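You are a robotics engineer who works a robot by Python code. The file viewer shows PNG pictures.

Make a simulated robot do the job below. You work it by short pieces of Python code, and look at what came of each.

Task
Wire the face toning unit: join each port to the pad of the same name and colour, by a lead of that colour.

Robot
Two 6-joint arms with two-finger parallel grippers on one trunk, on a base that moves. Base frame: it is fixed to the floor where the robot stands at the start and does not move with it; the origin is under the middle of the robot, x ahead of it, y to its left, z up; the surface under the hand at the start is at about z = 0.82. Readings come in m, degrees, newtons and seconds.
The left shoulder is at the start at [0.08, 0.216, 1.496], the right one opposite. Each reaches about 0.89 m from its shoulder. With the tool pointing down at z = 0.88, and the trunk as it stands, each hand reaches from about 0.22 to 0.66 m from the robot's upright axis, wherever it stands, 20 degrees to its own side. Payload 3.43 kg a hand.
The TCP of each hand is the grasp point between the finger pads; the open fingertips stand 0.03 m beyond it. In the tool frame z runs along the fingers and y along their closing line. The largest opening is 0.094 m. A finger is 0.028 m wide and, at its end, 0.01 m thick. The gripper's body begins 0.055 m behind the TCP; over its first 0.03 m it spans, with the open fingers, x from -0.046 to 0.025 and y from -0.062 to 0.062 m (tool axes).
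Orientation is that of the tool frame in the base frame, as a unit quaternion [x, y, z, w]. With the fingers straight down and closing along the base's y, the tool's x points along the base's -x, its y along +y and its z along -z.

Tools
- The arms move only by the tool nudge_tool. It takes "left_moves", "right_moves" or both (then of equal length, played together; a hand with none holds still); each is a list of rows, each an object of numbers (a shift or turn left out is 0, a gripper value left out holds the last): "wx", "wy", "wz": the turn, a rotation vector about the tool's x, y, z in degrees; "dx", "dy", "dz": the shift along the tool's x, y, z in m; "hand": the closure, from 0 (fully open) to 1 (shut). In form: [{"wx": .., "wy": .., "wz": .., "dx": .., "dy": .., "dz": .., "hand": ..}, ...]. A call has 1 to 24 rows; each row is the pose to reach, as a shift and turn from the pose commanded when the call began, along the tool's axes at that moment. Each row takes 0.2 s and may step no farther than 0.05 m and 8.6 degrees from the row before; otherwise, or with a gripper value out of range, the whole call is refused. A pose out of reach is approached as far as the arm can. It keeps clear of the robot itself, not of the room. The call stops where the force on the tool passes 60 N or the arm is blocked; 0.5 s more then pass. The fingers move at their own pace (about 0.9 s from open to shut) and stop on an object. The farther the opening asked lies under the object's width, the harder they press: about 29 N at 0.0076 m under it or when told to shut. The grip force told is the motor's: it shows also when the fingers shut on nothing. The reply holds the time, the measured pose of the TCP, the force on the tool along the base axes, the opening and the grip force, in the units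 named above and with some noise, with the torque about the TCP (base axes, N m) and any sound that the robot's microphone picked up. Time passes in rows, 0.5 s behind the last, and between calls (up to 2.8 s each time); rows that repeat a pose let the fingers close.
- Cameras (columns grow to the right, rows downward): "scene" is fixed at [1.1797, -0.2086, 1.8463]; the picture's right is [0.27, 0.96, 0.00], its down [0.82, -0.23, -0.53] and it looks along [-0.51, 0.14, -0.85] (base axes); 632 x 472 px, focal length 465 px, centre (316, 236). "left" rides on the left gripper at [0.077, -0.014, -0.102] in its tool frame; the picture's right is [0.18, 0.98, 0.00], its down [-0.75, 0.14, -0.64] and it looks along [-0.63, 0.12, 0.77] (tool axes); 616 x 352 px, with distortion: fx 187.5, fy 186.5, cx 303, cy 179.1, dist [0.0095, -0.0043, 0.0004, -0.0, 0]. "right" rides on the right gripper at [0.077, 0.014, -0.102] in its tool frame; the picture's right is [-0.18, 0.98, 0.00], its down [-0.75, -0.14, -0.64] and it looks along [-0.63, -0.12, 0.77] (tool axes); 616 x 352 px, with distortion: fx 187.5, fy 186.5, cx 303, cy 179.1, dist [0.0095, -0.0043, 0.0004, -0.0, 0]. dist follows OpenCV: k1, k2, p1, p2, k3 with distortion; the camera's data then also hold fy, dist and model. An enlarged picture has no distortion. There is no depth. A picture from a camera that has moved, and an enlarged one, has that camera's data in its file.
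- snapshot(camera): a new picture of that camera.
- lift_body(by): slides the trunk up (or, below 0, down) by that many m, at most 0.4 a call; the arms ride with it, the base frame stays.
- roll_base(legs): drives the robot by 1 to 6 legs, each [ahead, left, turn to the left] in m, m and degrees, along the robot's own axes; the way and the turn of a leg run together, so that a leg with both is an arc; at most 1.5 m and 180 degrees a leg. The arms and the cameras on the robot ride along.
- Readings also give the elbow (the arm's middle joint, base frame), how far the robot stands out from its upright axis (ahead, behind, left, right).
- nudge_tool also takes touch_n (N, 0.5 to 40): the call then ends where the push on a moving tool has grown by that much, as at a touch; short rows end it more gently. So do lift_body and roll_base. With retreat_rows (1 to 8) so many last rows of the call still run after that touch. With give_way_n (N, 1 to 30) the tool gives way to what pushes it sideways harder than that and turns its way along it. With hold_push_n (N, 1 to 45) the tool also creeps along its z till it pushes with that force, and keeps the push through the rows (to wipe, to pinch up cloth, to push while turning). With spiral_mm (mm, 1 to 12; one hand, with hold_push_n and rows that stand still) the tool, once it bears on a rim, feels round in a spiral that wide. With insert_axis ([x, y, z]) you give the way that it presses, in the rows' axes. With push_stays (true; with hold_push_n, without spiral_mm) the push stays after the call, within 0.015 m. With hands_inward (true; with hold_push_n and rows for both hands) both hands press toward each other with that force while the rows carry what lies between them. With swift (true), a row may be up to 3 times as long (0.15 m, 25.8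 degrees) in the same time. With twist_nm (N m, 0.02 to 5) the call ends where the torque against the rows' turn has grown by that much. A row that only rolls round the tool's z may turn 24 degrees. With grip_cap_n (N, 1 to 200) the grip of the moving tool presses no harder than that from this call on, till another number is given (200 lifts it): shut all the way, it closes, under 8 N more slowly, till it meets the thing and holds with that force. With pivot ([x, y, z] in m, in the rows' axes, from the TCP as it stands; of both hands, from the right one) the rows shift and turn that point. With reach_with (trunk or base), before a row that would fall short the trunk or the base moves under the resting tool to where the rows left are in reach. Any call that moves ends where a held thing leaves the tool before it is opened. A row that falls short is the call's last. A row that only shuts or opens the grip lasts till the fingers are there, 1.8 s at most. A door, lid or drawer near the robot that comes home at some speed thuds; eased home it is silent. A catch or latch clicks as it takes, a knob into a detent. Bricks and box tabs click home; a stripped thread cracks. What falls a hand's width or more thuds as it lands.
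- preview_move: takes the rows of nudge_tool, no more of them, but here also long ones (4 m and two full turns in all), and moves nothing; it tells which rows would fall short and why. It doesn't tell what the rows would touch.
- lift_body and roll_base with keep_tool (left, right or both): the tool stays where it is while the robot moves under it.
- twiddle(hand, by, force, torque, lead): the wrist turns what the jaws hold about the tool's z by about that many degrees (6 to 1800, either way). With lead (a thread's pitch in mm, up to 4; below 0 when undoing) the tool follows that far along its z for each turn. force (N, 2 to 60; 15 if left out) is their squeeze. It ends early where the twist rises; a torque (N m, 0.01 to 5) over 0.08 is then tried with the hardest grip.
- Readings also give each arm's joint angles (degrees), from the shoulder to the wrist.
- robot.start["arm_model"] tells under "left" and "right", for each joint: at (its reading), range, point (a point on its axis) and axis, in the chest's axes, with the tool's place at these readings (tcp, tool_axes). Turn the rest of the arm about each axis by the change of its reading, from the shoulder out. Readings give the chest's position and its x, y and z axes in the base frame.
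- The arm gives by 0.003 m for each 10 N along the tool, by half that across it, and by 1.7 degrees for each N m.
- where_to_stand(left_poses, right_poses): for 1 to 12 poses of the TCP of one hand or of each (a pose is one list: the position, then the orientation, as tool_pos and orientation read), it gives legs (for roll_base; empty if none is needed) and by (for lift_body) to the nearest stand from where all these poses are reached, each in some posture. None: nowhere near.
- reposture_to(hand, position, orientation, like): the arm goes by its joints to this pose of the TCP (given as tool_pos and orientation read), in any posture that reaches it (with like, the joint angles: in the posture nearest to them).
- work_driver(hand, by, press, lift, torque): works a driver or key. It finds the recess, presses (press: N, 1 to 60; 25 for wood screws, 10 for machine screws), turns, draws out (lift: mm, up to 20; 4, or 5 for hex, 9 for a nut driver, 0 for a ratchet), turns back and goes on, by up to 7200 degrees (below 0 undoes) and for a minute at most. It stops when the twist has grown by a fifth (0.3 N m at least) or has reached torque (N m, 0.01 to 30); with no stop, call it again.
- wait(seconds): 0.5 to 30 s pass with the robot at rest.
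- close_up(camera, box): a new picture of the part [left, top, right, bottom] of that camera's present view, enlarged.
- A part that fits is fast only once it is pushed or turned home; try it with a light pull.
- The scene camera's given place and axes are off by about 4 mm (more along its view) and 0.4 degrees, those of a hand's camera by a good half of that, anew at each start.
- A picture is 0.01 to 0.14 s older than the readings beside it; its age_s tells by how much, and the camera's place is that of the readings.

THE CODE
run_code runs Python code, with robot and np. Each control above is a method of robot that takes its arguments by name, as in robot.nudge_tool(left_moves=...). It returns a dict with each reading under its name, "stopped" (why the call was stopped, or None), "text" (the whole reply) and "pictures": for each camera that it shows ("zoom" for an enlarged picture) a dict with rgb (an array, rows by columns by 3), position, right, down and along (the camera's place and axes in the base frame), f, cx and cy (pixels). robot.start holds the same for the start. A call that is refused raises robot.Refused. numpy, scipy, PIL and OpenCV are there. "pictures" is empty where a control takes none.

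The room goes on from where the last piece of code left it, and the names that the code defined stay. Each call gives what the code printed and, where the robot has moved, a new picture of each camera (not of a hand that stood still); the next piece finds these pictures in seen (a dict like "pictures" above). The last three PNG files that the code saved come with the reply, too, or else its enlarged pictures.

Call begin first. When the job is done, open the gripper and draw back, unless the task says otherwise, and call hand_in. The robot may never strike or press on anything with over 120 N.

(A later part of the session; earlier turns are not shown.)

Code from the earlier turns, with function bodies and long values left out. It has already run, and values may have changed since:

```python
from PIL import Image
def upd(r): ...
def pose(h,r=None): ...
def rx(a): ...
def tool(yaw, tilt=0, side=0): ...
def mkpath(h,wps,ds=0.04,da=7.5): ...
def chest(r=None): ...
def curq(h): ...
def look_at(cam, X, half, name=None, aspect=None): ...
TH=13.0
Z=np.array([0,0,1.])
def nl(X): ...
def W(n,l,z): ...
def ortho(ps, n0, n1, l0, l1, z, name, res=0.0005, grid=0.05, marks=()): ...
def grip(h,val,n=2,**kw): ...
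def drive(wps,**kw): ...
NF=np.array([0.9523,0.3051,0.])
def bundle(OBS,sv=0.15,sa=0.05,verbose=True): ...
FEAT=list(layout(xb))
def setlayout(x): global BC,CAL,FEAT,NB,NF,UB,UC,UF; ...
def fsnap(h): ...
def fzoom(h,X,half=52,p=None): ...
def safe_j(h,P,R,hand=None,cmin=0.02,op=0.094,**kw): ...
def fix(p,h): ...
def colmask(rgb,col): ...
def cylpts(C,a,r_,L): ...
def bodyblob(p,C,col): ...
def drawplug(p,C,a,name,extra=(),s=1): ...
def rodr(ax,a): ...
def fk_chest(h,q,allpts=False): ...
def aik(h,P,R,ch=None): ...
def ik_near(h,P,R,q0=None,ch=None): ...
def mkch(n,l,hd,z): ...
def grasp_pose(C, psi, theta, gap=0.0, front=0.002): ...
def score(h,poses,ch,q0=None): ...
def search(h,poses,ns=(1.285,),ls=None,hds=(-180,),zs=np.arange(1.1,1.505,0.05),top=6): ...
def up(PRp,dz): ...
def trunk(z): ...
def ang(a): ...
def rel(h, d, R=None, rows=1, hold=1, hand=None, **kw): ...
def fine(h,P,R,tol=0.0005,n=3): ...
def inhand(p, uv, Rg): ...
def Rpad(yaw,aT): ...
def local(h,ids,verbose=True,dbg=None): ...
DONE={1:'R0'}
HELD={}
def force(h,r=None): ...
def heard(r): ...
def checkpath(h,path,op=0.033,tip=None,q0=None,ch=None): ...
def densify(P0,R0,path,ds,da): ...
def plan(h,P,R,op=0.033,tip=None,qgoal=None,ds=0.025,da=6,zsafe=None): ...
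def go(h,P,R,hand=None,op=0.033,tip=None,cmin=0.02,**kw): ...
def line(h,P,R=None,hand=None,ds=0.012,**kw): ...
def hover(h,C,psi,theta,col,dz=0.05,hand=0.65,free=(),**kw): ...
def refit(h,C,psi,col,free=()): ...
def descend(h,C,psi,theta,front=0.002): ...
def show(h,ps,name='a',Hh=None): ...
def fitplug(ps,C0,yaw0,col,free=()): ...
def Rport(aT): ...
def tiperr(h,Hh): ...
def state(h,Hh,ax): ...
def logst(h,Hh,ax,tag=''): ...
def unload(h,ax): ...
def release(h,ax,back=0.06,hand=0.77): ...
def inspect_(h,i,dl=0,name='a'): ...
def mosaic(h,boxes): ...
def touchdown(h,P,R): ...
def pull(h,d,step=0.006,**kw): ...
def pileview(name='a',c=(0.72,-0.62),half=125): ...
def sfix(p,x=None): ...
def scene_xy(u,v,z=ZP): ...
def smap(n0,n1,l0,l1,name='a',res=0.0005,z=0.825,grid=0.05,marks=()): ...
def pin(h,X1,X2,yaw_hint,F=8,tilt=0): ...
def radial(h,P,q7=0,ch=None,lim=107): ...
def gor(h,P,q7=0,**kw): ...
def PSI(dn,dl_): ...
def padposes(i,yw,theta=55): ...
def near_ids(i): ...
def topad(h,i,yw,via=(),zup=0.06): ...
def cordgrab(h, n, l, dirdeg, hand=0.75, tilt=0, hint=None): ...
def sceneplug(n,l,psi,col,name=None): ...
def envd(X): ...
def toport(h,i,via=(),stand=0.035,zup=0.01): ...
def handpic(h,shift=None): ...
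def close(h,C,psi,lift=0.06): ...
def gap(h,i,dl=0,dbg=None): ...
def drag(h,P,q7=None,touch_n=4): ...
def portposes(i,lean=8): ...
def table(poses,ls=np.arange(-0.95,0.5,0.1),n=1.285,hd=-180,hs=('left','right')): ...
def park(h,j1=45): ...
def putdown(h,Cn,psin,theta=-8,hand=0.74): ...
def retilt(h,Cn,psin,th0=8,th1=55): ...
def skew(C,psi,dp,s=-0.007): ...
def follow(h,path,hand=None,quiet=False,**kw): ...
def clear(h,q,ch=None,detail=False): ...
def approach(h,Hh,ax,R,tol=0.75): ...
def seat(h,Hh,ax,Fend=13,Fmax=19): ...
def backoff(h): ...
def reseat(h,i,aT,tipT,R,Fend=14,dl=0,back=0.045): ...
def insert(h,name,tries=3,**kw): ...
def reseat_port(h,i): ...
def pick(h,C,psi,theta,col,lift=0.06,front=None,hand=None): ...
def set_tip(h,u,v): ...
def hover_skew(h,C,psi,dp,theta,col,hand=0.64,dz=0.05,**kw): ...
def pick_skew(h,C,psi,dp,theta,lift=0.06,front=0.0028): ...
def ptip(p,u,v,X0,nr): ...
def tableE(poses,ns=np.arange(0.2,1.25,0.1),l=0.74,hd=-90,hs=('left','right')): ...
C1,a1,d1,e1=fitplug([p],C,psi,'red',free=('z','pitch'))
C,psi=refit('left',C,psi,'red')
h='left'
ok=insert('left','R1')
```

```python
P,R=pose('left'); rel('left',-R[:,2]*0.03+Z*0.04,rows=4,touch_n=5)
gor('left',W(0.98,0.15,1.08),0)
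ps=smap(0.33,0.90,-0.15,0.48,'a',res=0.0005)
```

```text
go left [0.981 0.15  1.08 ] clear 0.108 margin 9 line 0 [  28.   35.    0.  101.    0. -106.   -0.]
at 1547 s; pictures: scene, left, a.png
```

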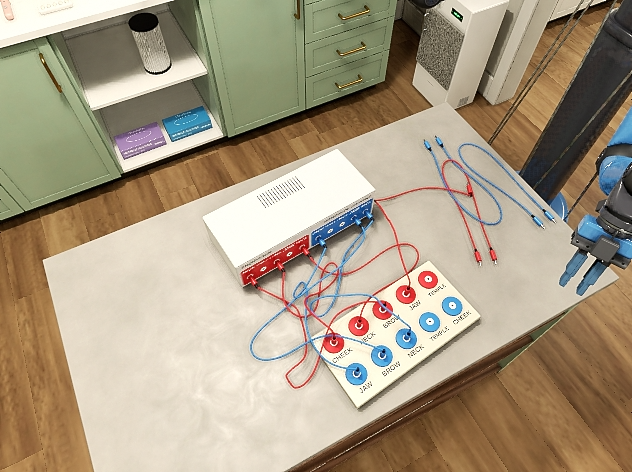

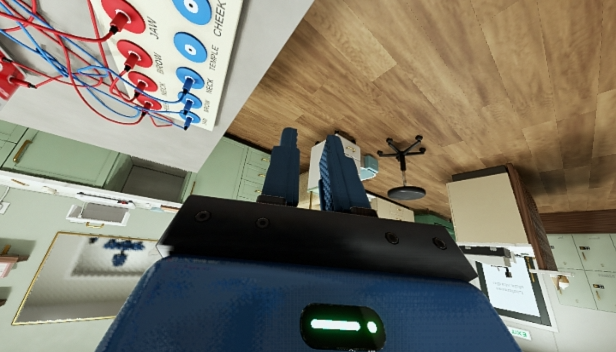

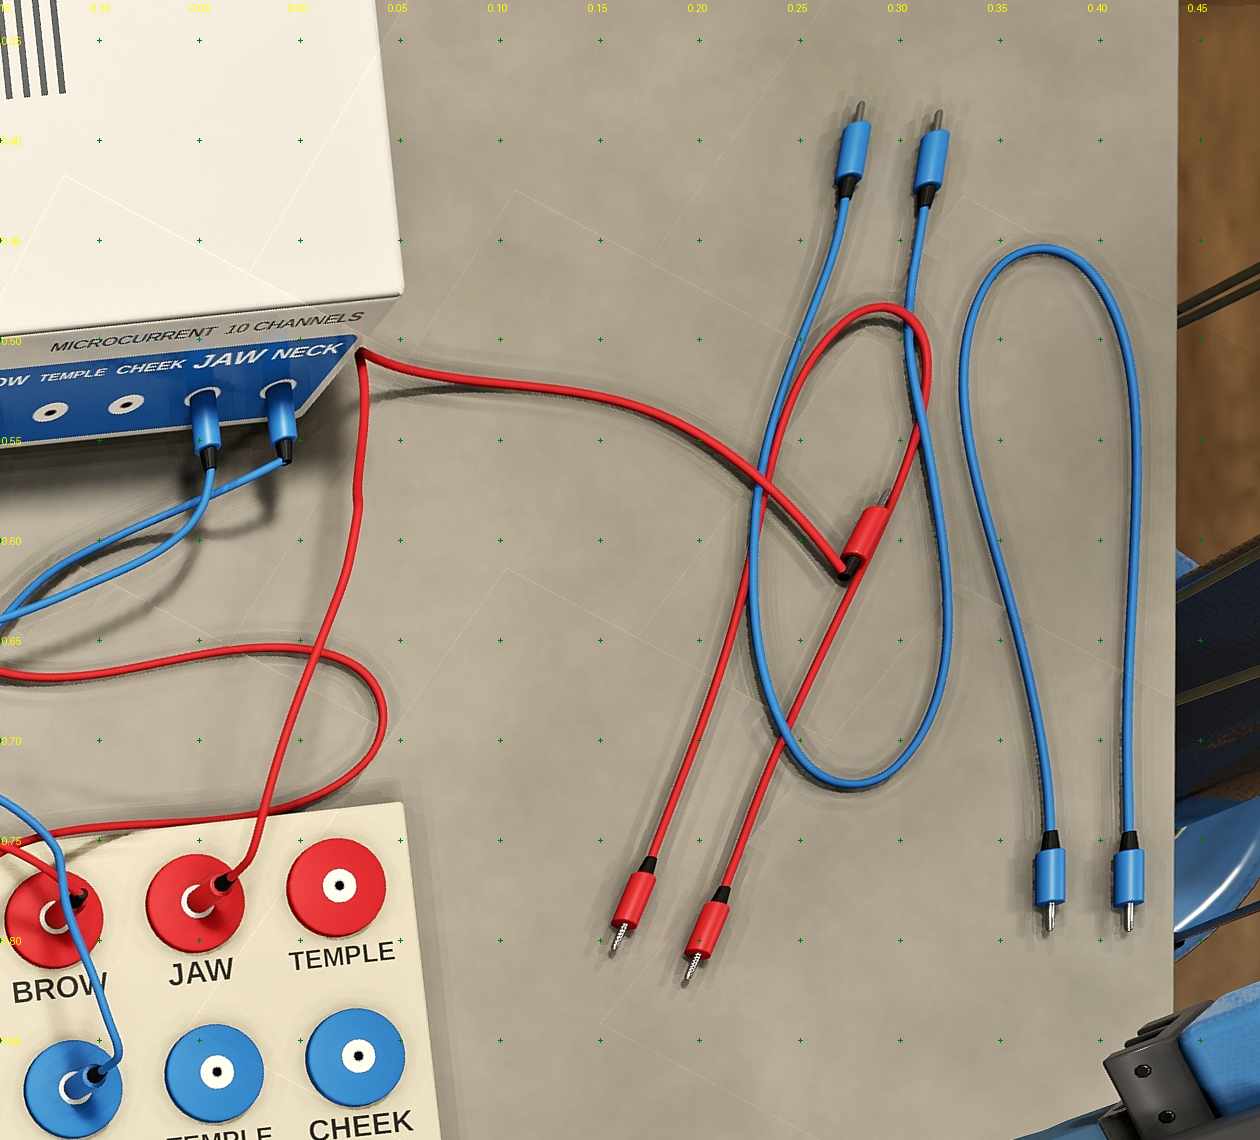

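```python
cordgrab('left',0.545,0.195,65,hand=0.68,hint=TH-90)
r=pull('left',[0,0,0.05],step=0.006)
P,R=pose('left'); print(np.round(curq('left')))
zs=look_at('scene',W(0.58,0.24,0.85),110)
Image.fromarray(zs['rgb']).save('a.png')
```

```text
!! off target by 0.0041 m 0.5 deg
go left [0.543 0.196 0.914] clear 0.060 margin 2 joint 0 [ -19.   26.    0.   87.    0. -114.   -6.] 
touch True [0.5468 0.1939 0.8495]
cord open 0.0028
pull [0.546 0.193 0.9  ] [-0.3 -0.3  0.8] open 0.0028 None 
[ -18.   26.    0.   86.    0. -112.   -6.]
at 1559 s; pictures: scene, left, a.png
```

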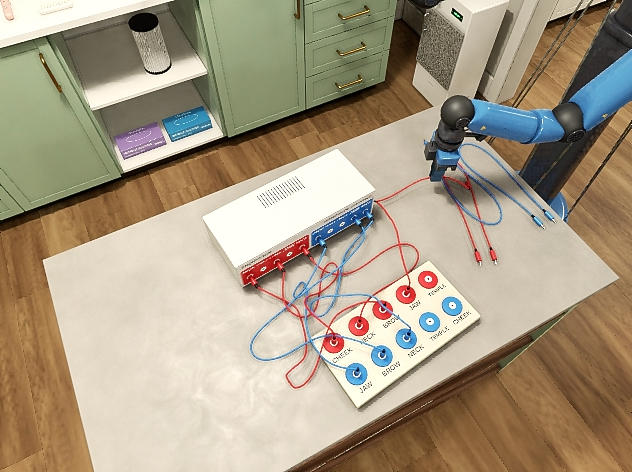

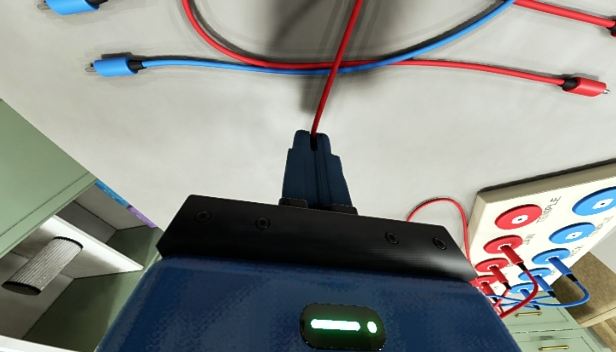

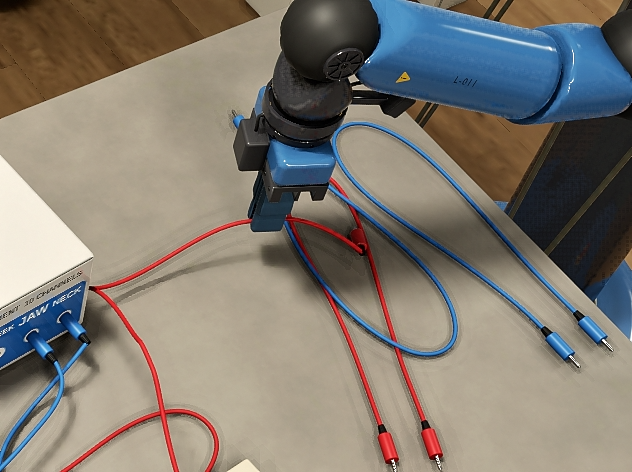

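```python
r=upd(robot.lift_body(by=0.07,touch_n=5)); print(r['stopped'],force('left'))
zs=look_at('scene',W(0.58,0.24,0.88),110)
P,R=pose('left'); line('left',W(0.62,0.11,P[2]),R,touch_n=4)
z2=look_at('scene',W(0.63,0.15,0.88),110)
Image.fromarray(np.hstack([zs['rgb'],z2['rgb']])).save('a.png')
```

```text
None [0.8 0.3 0.3]
at 1570 s; pictures: scene, right, left, a.png
```

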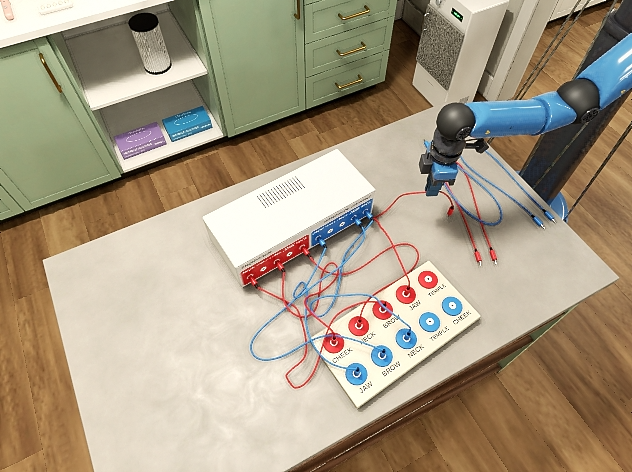

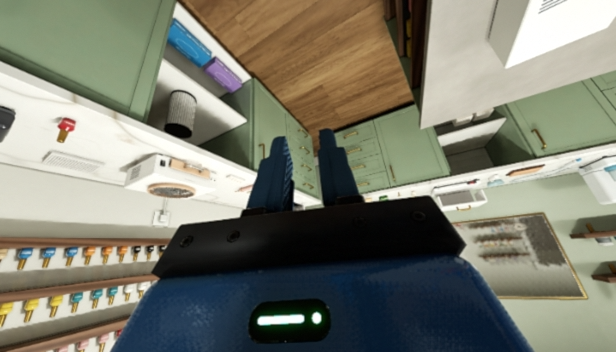

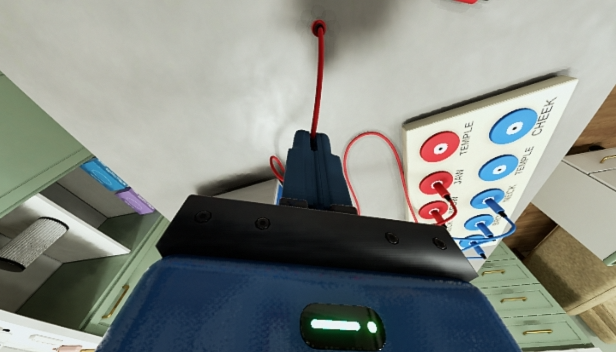

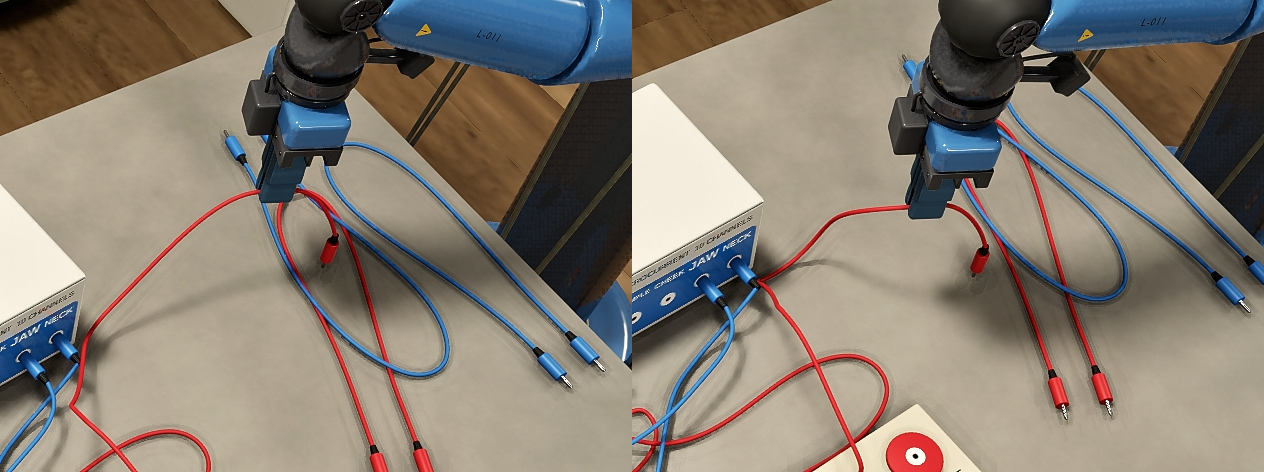

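```python
h='left'; R2_=tool(TH-90,0)
z0=pose(h)[0][2]
path=mkpath(h,[(W(0.645,0.105,0.935),R2_),(W(0.648,0.075,0.90),R2_),(W(0.648,0.045,0.865),R2_)],0.008,3); print(checkpath(h,path,0.003)[0])
r=follow(h,path,quiet=True,touch_n=4); print(r['stopped'],force(h))
z2=look_at('scene',W(0.65,0.12,0.83),110); Image.fromarray(z2['rgb']).save('a.png')
```

```text
-1
Traceback (most recent call last):
  File "code173", line 4, in <module>
    r=follow(h,path,quiet=True,touch_n=4); print(r['stopped'],force(h))
  File "code105", line 8, in follow
    assert 'every row is in reach' in t,t
           ^^^^^^^^^^^^^^^^^^^^^^^^^^^^
AssertionError: left hand would fall short: row 10, 11 (row 10: the arm is stretched; short by 0.018 m and 0.0 degrees; the last pose is in reach with the trunk moved by -0.05 m; with reach_with the robot looks for a place from which the rows are in reach)
at 1570 s; pictures: scene
```

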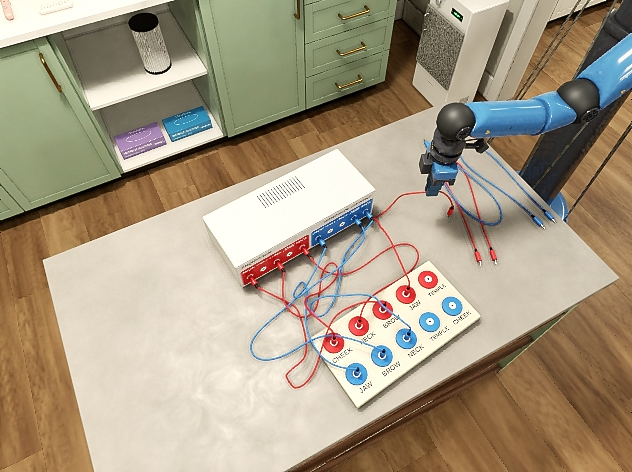

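```python
r=upd(robot.lift_body(by=-0.06,keep_tool='left')); print(r['stopped'],chest()[0][2],np.round(curq(h)))
path=mkpath(h,[(W(0.645,0.105,0.935),R2_),(W(0.648,0.075,0.90),R2_),(W(0.648,0.048,0.865),R2_)],0.008,3); m=checkpath(h,path,0.003)[0]; print(m); assert m>0
r=follow(h,path,quiet=True,touch_n=4); print(r['stopped'],force(h))
z2=look_at('scene',W(0.65,0.12,0.83),110); Image.fromarray(z2['rgb']).save('a.png')
```

```text
None 1.3439 [  -9.   39.    0.   74.    0. -113.  -16.]
0.015000000000000013
None [ 0.3  0.3 -0.8]
at 1578 s; pictures: scene, right, left, a.png
```

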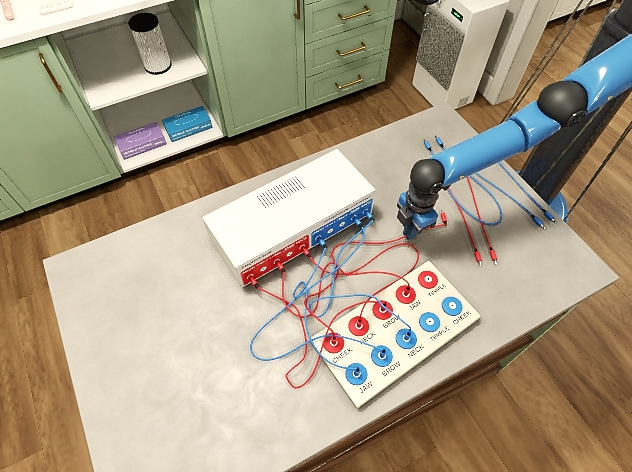

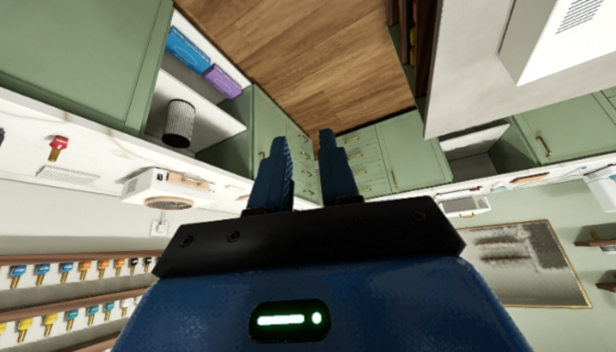

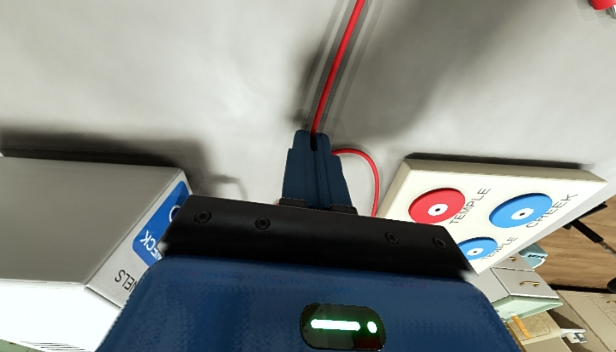

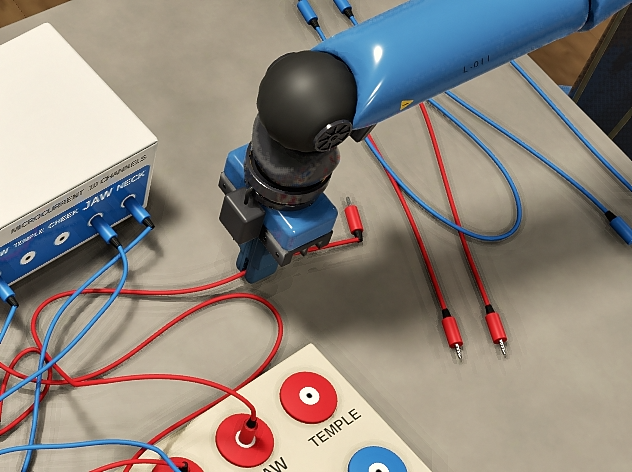

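```python
grip(h,0.72,3); rel(h,[0,0,0.07],rows=7,touch_n=5)
gor('left',W(0.98,0.15,1.08),0)
ps=smap(0.48,0.90,-0.42,0.26,'a',res=0.0005)
```

```text
go left [0.977 0.151 1.079] clear 0.075 margin 6 line 0 [  28.   34.    0.  100.    0. -106.    0.]
at 1586 s; pictures: scene, left, a.png
```

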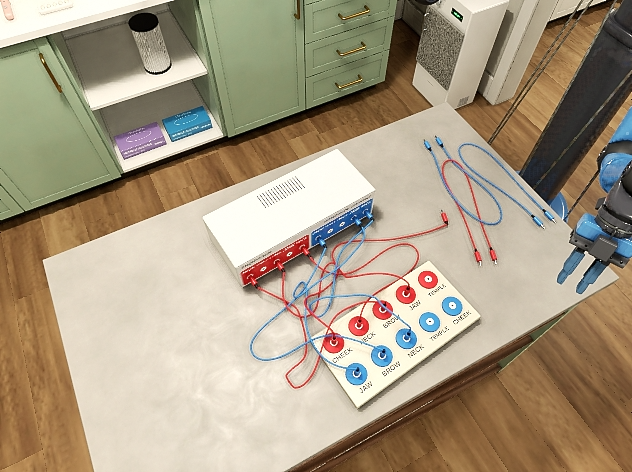

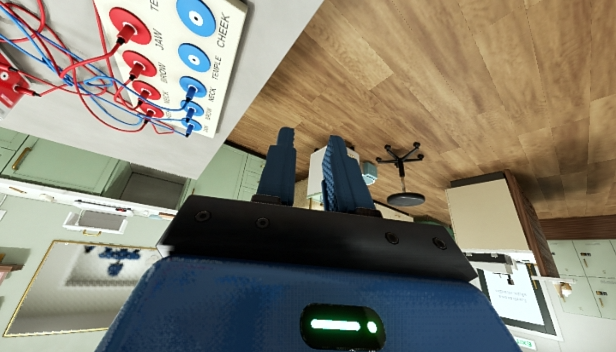

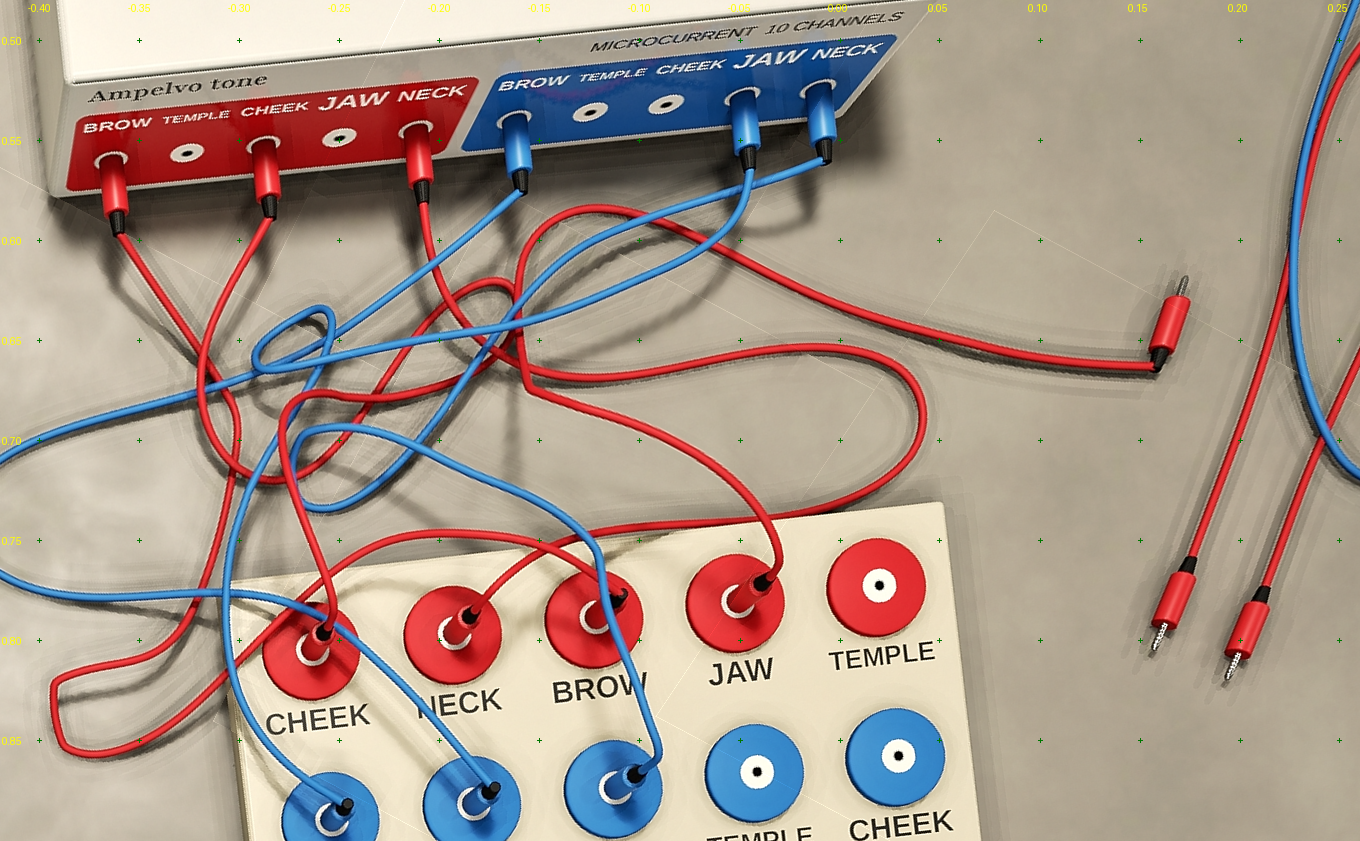

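```python
C,psi=sceneplug(0.641,0.166,PSI(-0.96,0.28),'red','b')
g=grasp_pose(C,psi-10,-4); table([up(g,0.06),g],ls=np.arange(-0.3,0.6,0.1))
table(portposes(13,4),ls=np.arange(-0.6,0.2,0.05))
trunk(1.48); park('left',j1=20)
drive([(0.52,0.85,-90),(1.0,0.85,-90),(1.29,0.73,-135),(1.42,0.44,-180),(1.33,0.30,-180)])
```

```text
scene plug [0.643 0.164 0.826] psi 175 fit 0.09
left  0.00:1.7(z1.15-1.20) 0.10:2.0(z1.30-1.30) 0.20:2.0(z1.35-1.40) 0.30:2.0(z1.35-1.40) 0.40:2.0(z1.35-1.40) 0.50:2.0(z1.35-1.40)
right  -0.30:2.0(z1.30-1.35) -0.20:2.0(z1.35-1.40) -0.10:2.0(z1.35-1.40) 0.00:2.0(z1.35-1.40) 0.10:2.0(z1.35-1.40) 0.20:1.9(z1.30-1.35) 0.30:1.7(z1.20-1.20)
left  -0.30:1.4(z1.25-1.25) -0.25:1.7(z1.30-1.30) -0.20:1.6(z1.30-1.35) -0.15:1.9(z1.35-1.35) -0.10:1.9(z1.35-1.35) -0.05:1.9(z1.35-1.35) 0.00:1.9(z1.35-1.35) 0.05:1.9(z1.35-1.35) 0.10:1.8(z1.35-1.35) 0.15:1.7(z1.30-1.30)
right  -0.60:1.9(z1.35-1.35) -0.55:1.9(z1.35-1.35) -0.50:1.9(z1.35-1.35) -0.45:1.9(z1.35-1.35) -0.40:1.9(z1.35-1.35) -0.35:1.9(z1.35-1.35) -0.30:1.6(z1.30-1.30) -0.25:1.5(z1.30-1.30)
go left [0.928 0.051 1.347] clear 0.267 margin 5 line 0 [  20.   56.    0.   84.   -0. -110.    0.] 
stop None base [   1.341    0.302 -178.712] [1.2352, 0.5951, -165.7] [1.2392, 0.5958, 1.4803]
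at 1599 s; pictures: scene, right, left, b.png
```

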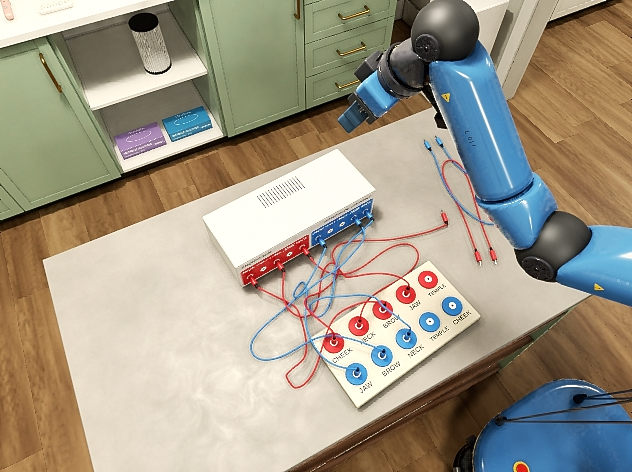

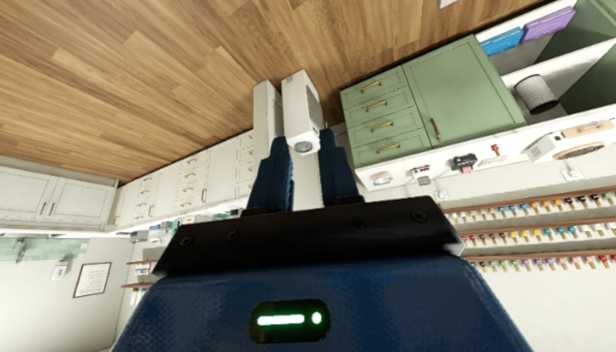

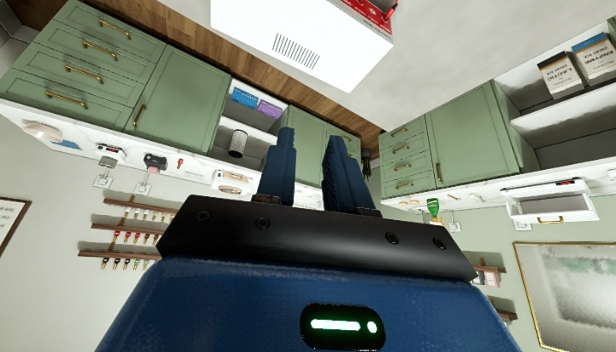

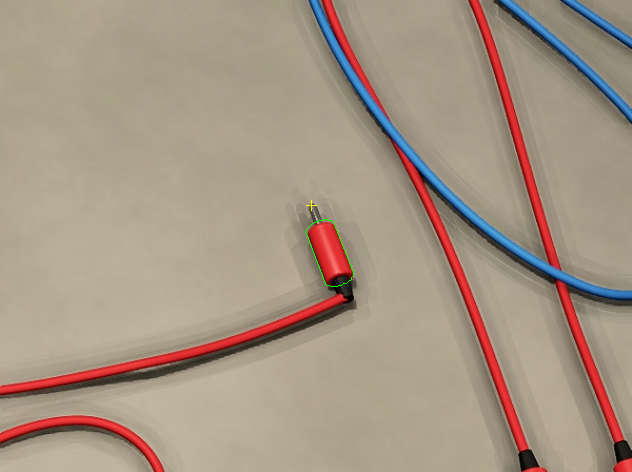

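```python
drive([(1.283,0.17,-180)]); trunk(1.35)
C,psi=hover('left',C,psi,-4,'red',hand=0.68)
```

```text
stop None base [   1.281    0.164 -180.109] [1.2112, 0.4514, -167.0] [1.2114, 0.4485, 1.4803]
go left [0.647 0.159 0.901] clear 0.046 margin 6 joint 0 [-20.  39.   0.  60.  -0. -95.   2.] 
plug [0.6428 0.1664 0.826 ] psi 174.7 fit 0.08
at 1610 s; pictures: scene, right, left, a.png
```

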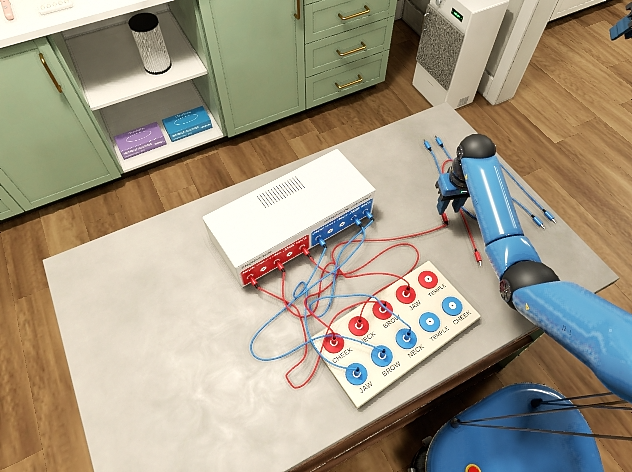

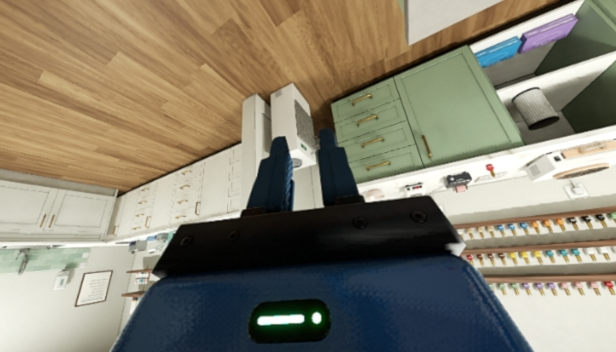

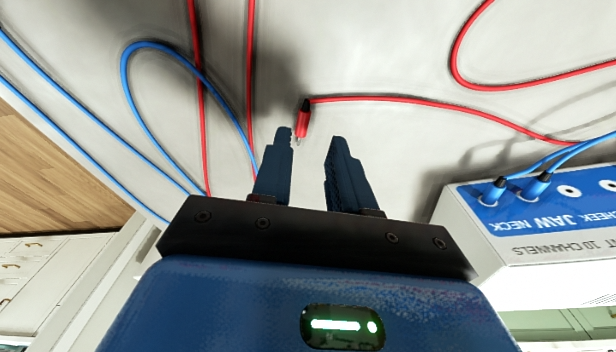

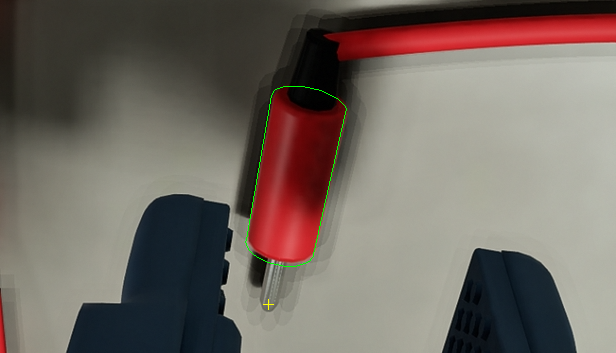

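```python
pick('left',C,psi,-4,'red',lift=0.06,front=0.0032)
h='left'; H_=HELD[h]
r=upd(robot.lift_body(by=0.12)); print(force(h))
P,R,q=radial(h,W(0.73,0.26,1.14),curq(h)[6]); path=mkpath(h,[(P,R)],0.01,3); print(checkpath(h,path,0.012)[0])
r=follow(h,path,quiet=True,touch_n=3); print(r['stopped'],force(h),nl(pose(h)[0]))
ps=smap(0.48,0.90,-0.42,0.26,'b',res=0.0007)
```

```text
touch True err mm [-0.6 -0.2  0.8] [ 0.6 -0.1  2. ]
refit shift mm [-0.7 -1.7  0. ] dpsi -0.4 fit 0.10
open 0.0105 tip [-0.0319  0.      0.027 ]
lifted: open 0.0105 [-0.1  0.   0.1] None
[-0.1 -0.2 -0.1]
0.09875468330082504
None [ 0.1 -0.5 -0.3] [0.733  0.2614 1.139 ]
at 1628 s; pictures: scene, right, left, a.png, b.png
```

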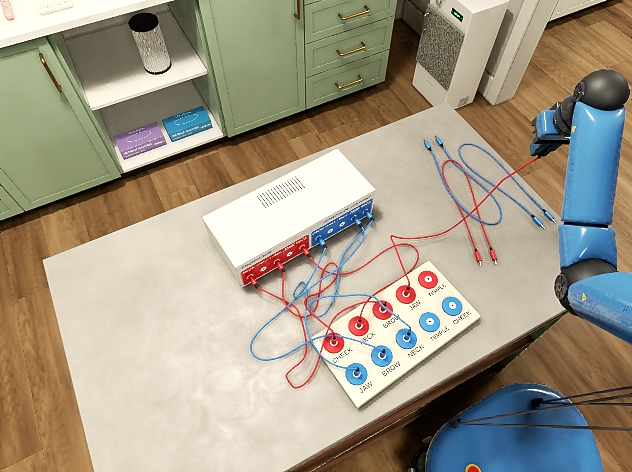

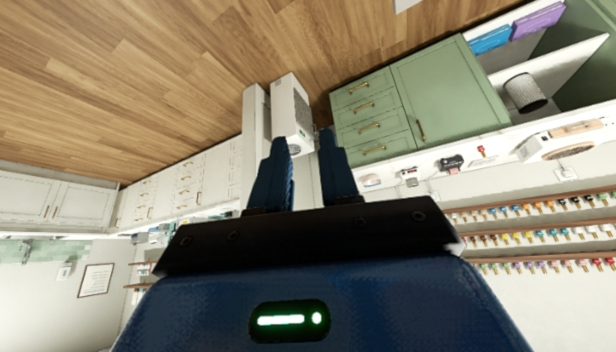

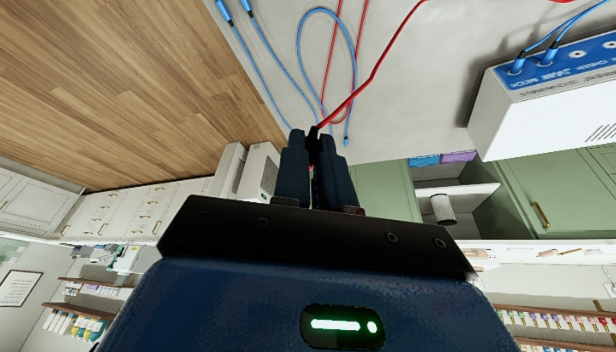

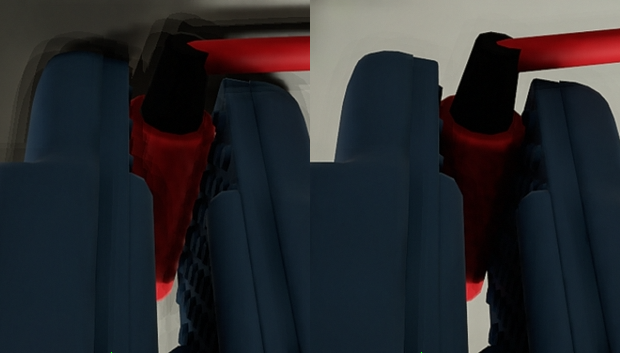

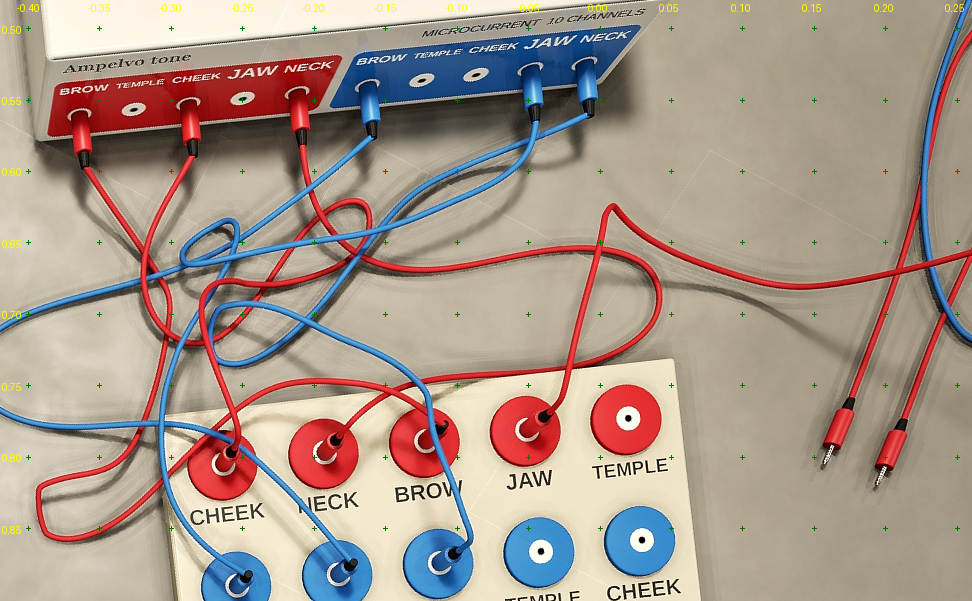

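```python
gor(h,W(0.68,-0.08,1.14),0,op=0.012,tip=H_['tip'])
drive([(1.283,0.0,-180)]); print(force(h))
trunk(1.348); print(nl(pose(h)[0]), score(h,portposes(13,4),chest())[:3])
toport(h,13,via=[FEAT[13]+NF*0.035+Z*0.07],stand=0.022,zup=0.01)
```

```text
go left [ 0.677 -0.08   1.141] clear 0.098 margin 6 line 0 [   4.   23.    0.  107.    0. -107.   -0.] 
stop None base [   1.282    0.003 -180.056] [1.2534, 0.2854, -167.0] [1.2488, 0.2912, 1.4695]
[-0.6  0.3 -0.5]
[ 0.6778 -0.25    1.0201] (np.float64(1.8567615650095104), 13.70686223615968, np.float64(0.033003976224293616))
go left [ 0.636 -0.25   0.952] clear 0.035 margin 6 line 0 [   3.   36.    0.   75.   -0. -107.    2.] 
go left [ 0.624 -0.254  0.897] clear 0.022 margin 11 line 0 [  3.  37.   0.  64.  -0. -97.   3.] 
 local [(11, np.float64(8.11)), (16, np.float64(8.13)), (17, np.float64(8.13))] offset nlz mm [0.1436 1.8352 0.4966] rms 0.52
at 1640 s; pictures: scene, right, left, a.png
```

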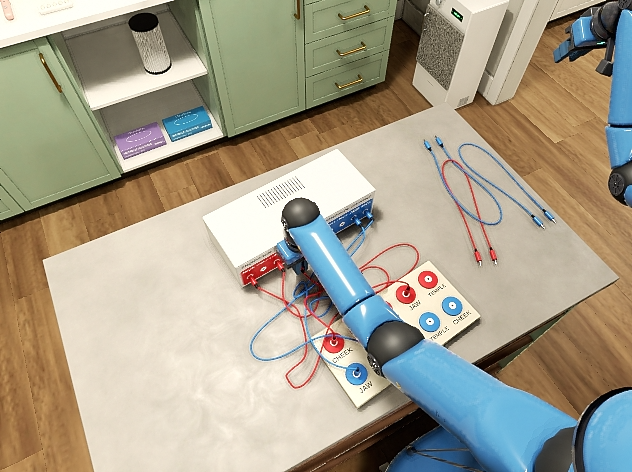

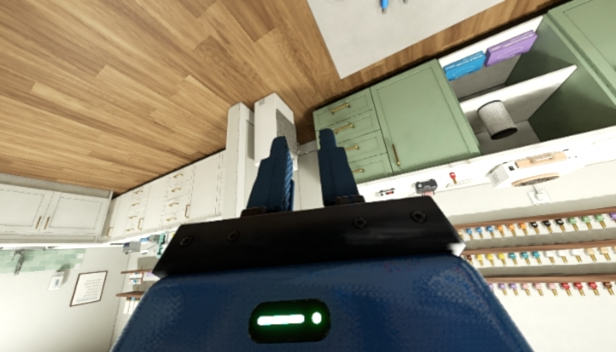

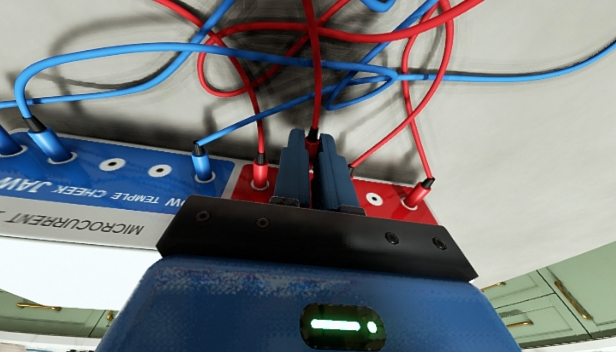

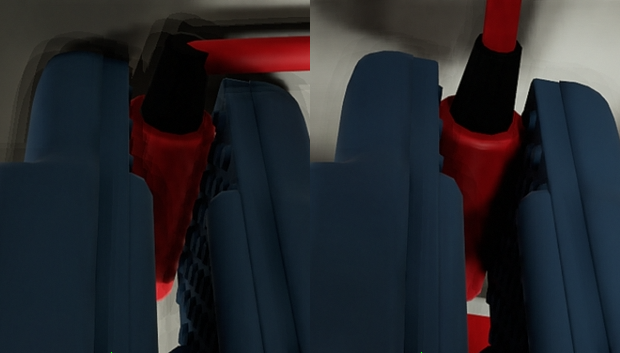

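```python
ok=insert('left','R1'); print(ok,DONE)
```

```text
start(2) depth -4.6 lat [ 0.  -0.4 -0.6] Fax -0.3 Flat [ 0.  -0.3 -0. ] open 0.0105  
 first depth 3.3 lat [ 0.  -0.1 -1.5] Fax 1.8 Flat [ 0.2 -2.   0.3] open 0.0105 STOP 
  2.5/5N 5.9/3N 10.5/3N 10.9/4N 10.8/6N 12.5/9N 15.2/9N 16.1/8N*SNAP 17.8/9N 17.8/14N | lat [ 0.1 -1.1 -0.6] Flat 2.2
 unloaded [-0.72  0.23 -1.46]
 released None [0.  0.1 0.4]
gap (-0.34, 59)
True {1: 'R0', 14: 'R0', 2: 'R3', 10: 'R3', 19: 'B2', 7: 'B2', 15: 'B3', 6: 'B3', 0: 'R2', 12: 'R2', 5: 'B1', 18: 'B1', 3: 'R1', 13: 'R1'}
at 1663 s; pictures: scene, left, a.png
```

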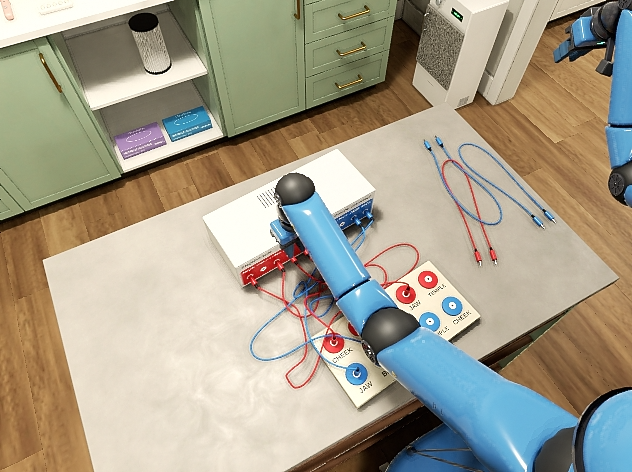

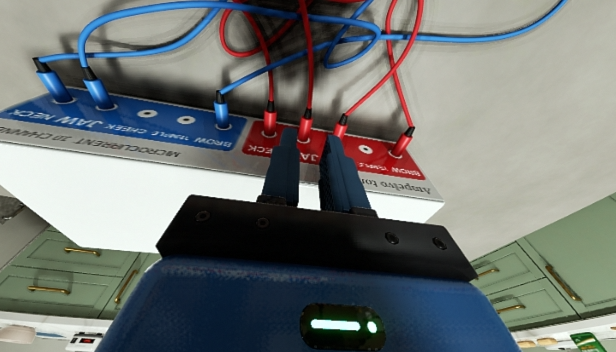

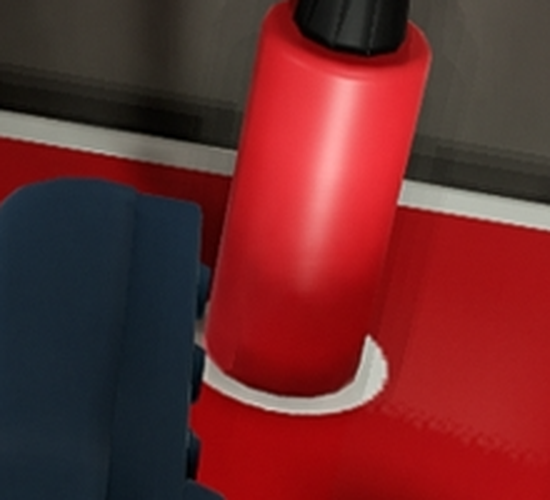

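```python
trunk(1.47); park('left',j1=20)
drive([(1.35,0.1,-180),(1.42,0.44,-180),(1.283,0.735,-135),(1.0,0.86,-90),(0.60,0.86,-90)])
drive([(0.58,0.765,-90)])
ps=smap(0.36,0.84,0.12,0.45,'a',res=0.0004)
```

```text
go left [ 0.587 -0.44   1.332] clear 0.139 margin 5 line 0 [  20.   55.    0.   85.   -0. -110.    0.] 
stop None base [  0.6     0.86  -90.132] [0.3941, 0.976, -77.2] [0.3913, 0.9734, 1.4715]
stop None base [  0.585   0.762 -90.021] [0.4007, 0.8738, -76.9] [0.3982, 0.8739, 1.4699]
at 1679 s; pictures: scene, right, left, a.png
```

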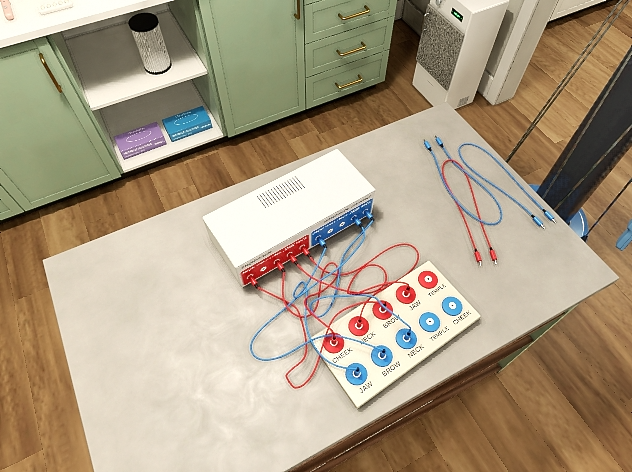

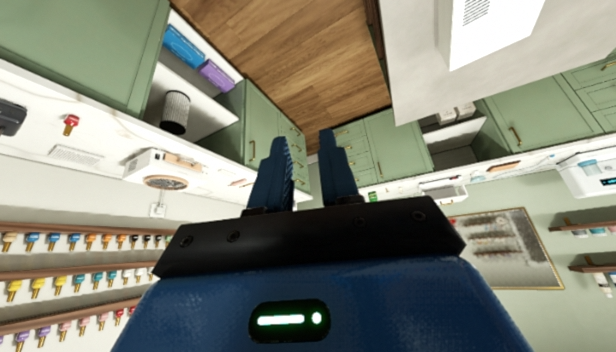

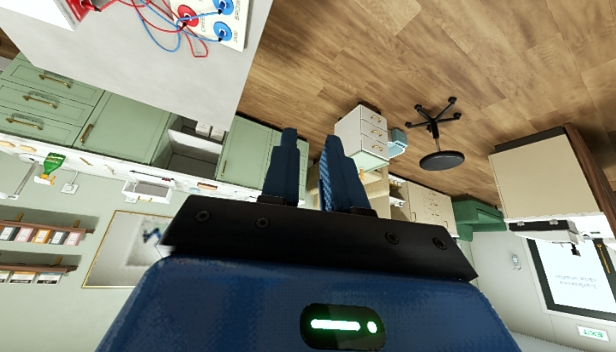

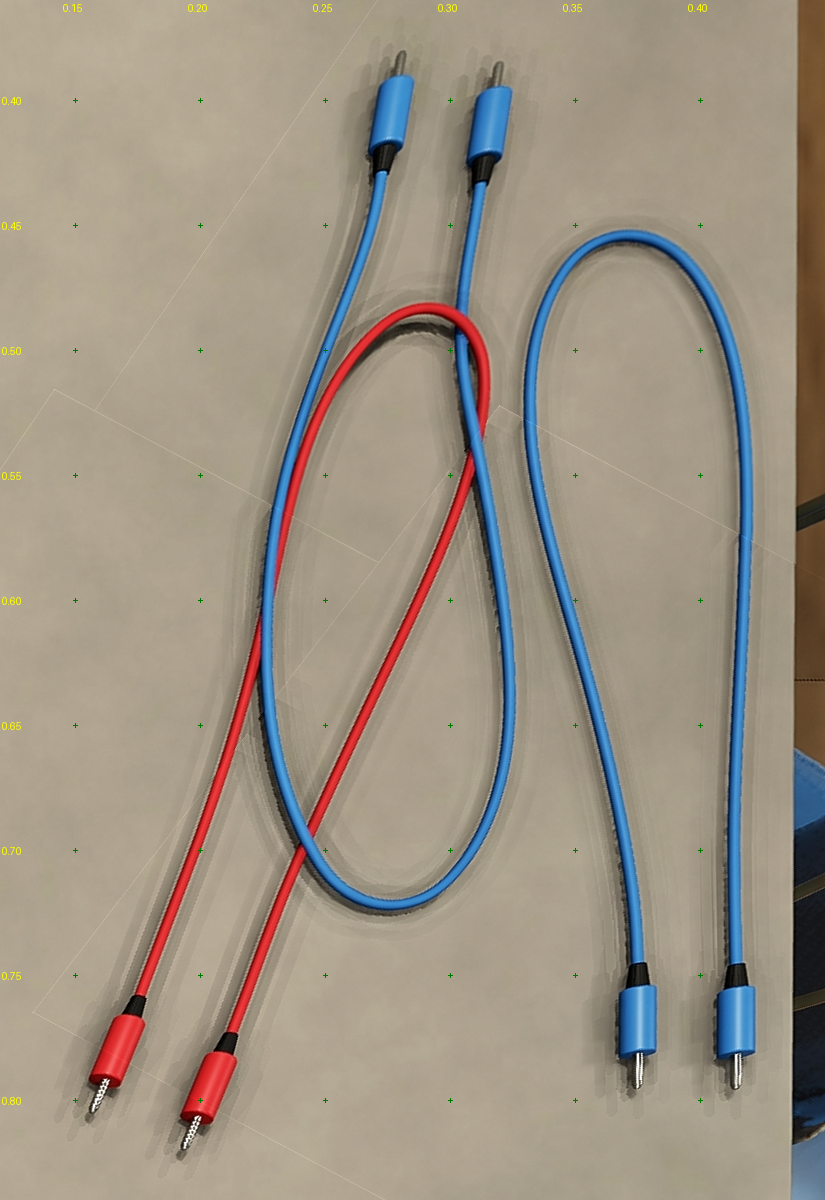

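```python
trunk(1.43)
R_=tool(TH-90+15,0); go('right',W(0.487,0.284,0.90),R_,hand=0.78)
upd(robot.wait(seconds=0.5)); p=fsnap('right'); z=fzoom('right',W(0.487,0.284,0.825),110)
ortho([p,z],0.44,0.56,0.22,0.35,0.825,'a',res=0.00015,grid=0.01)
```

```text
go right [0.49  0.283 0.901] clear 0.050 margin 6 joint 0 [ -17.   10.    0.   90.    0. -101.    2.]
at 1688 s; pictures: scene, right, left, a.png
```

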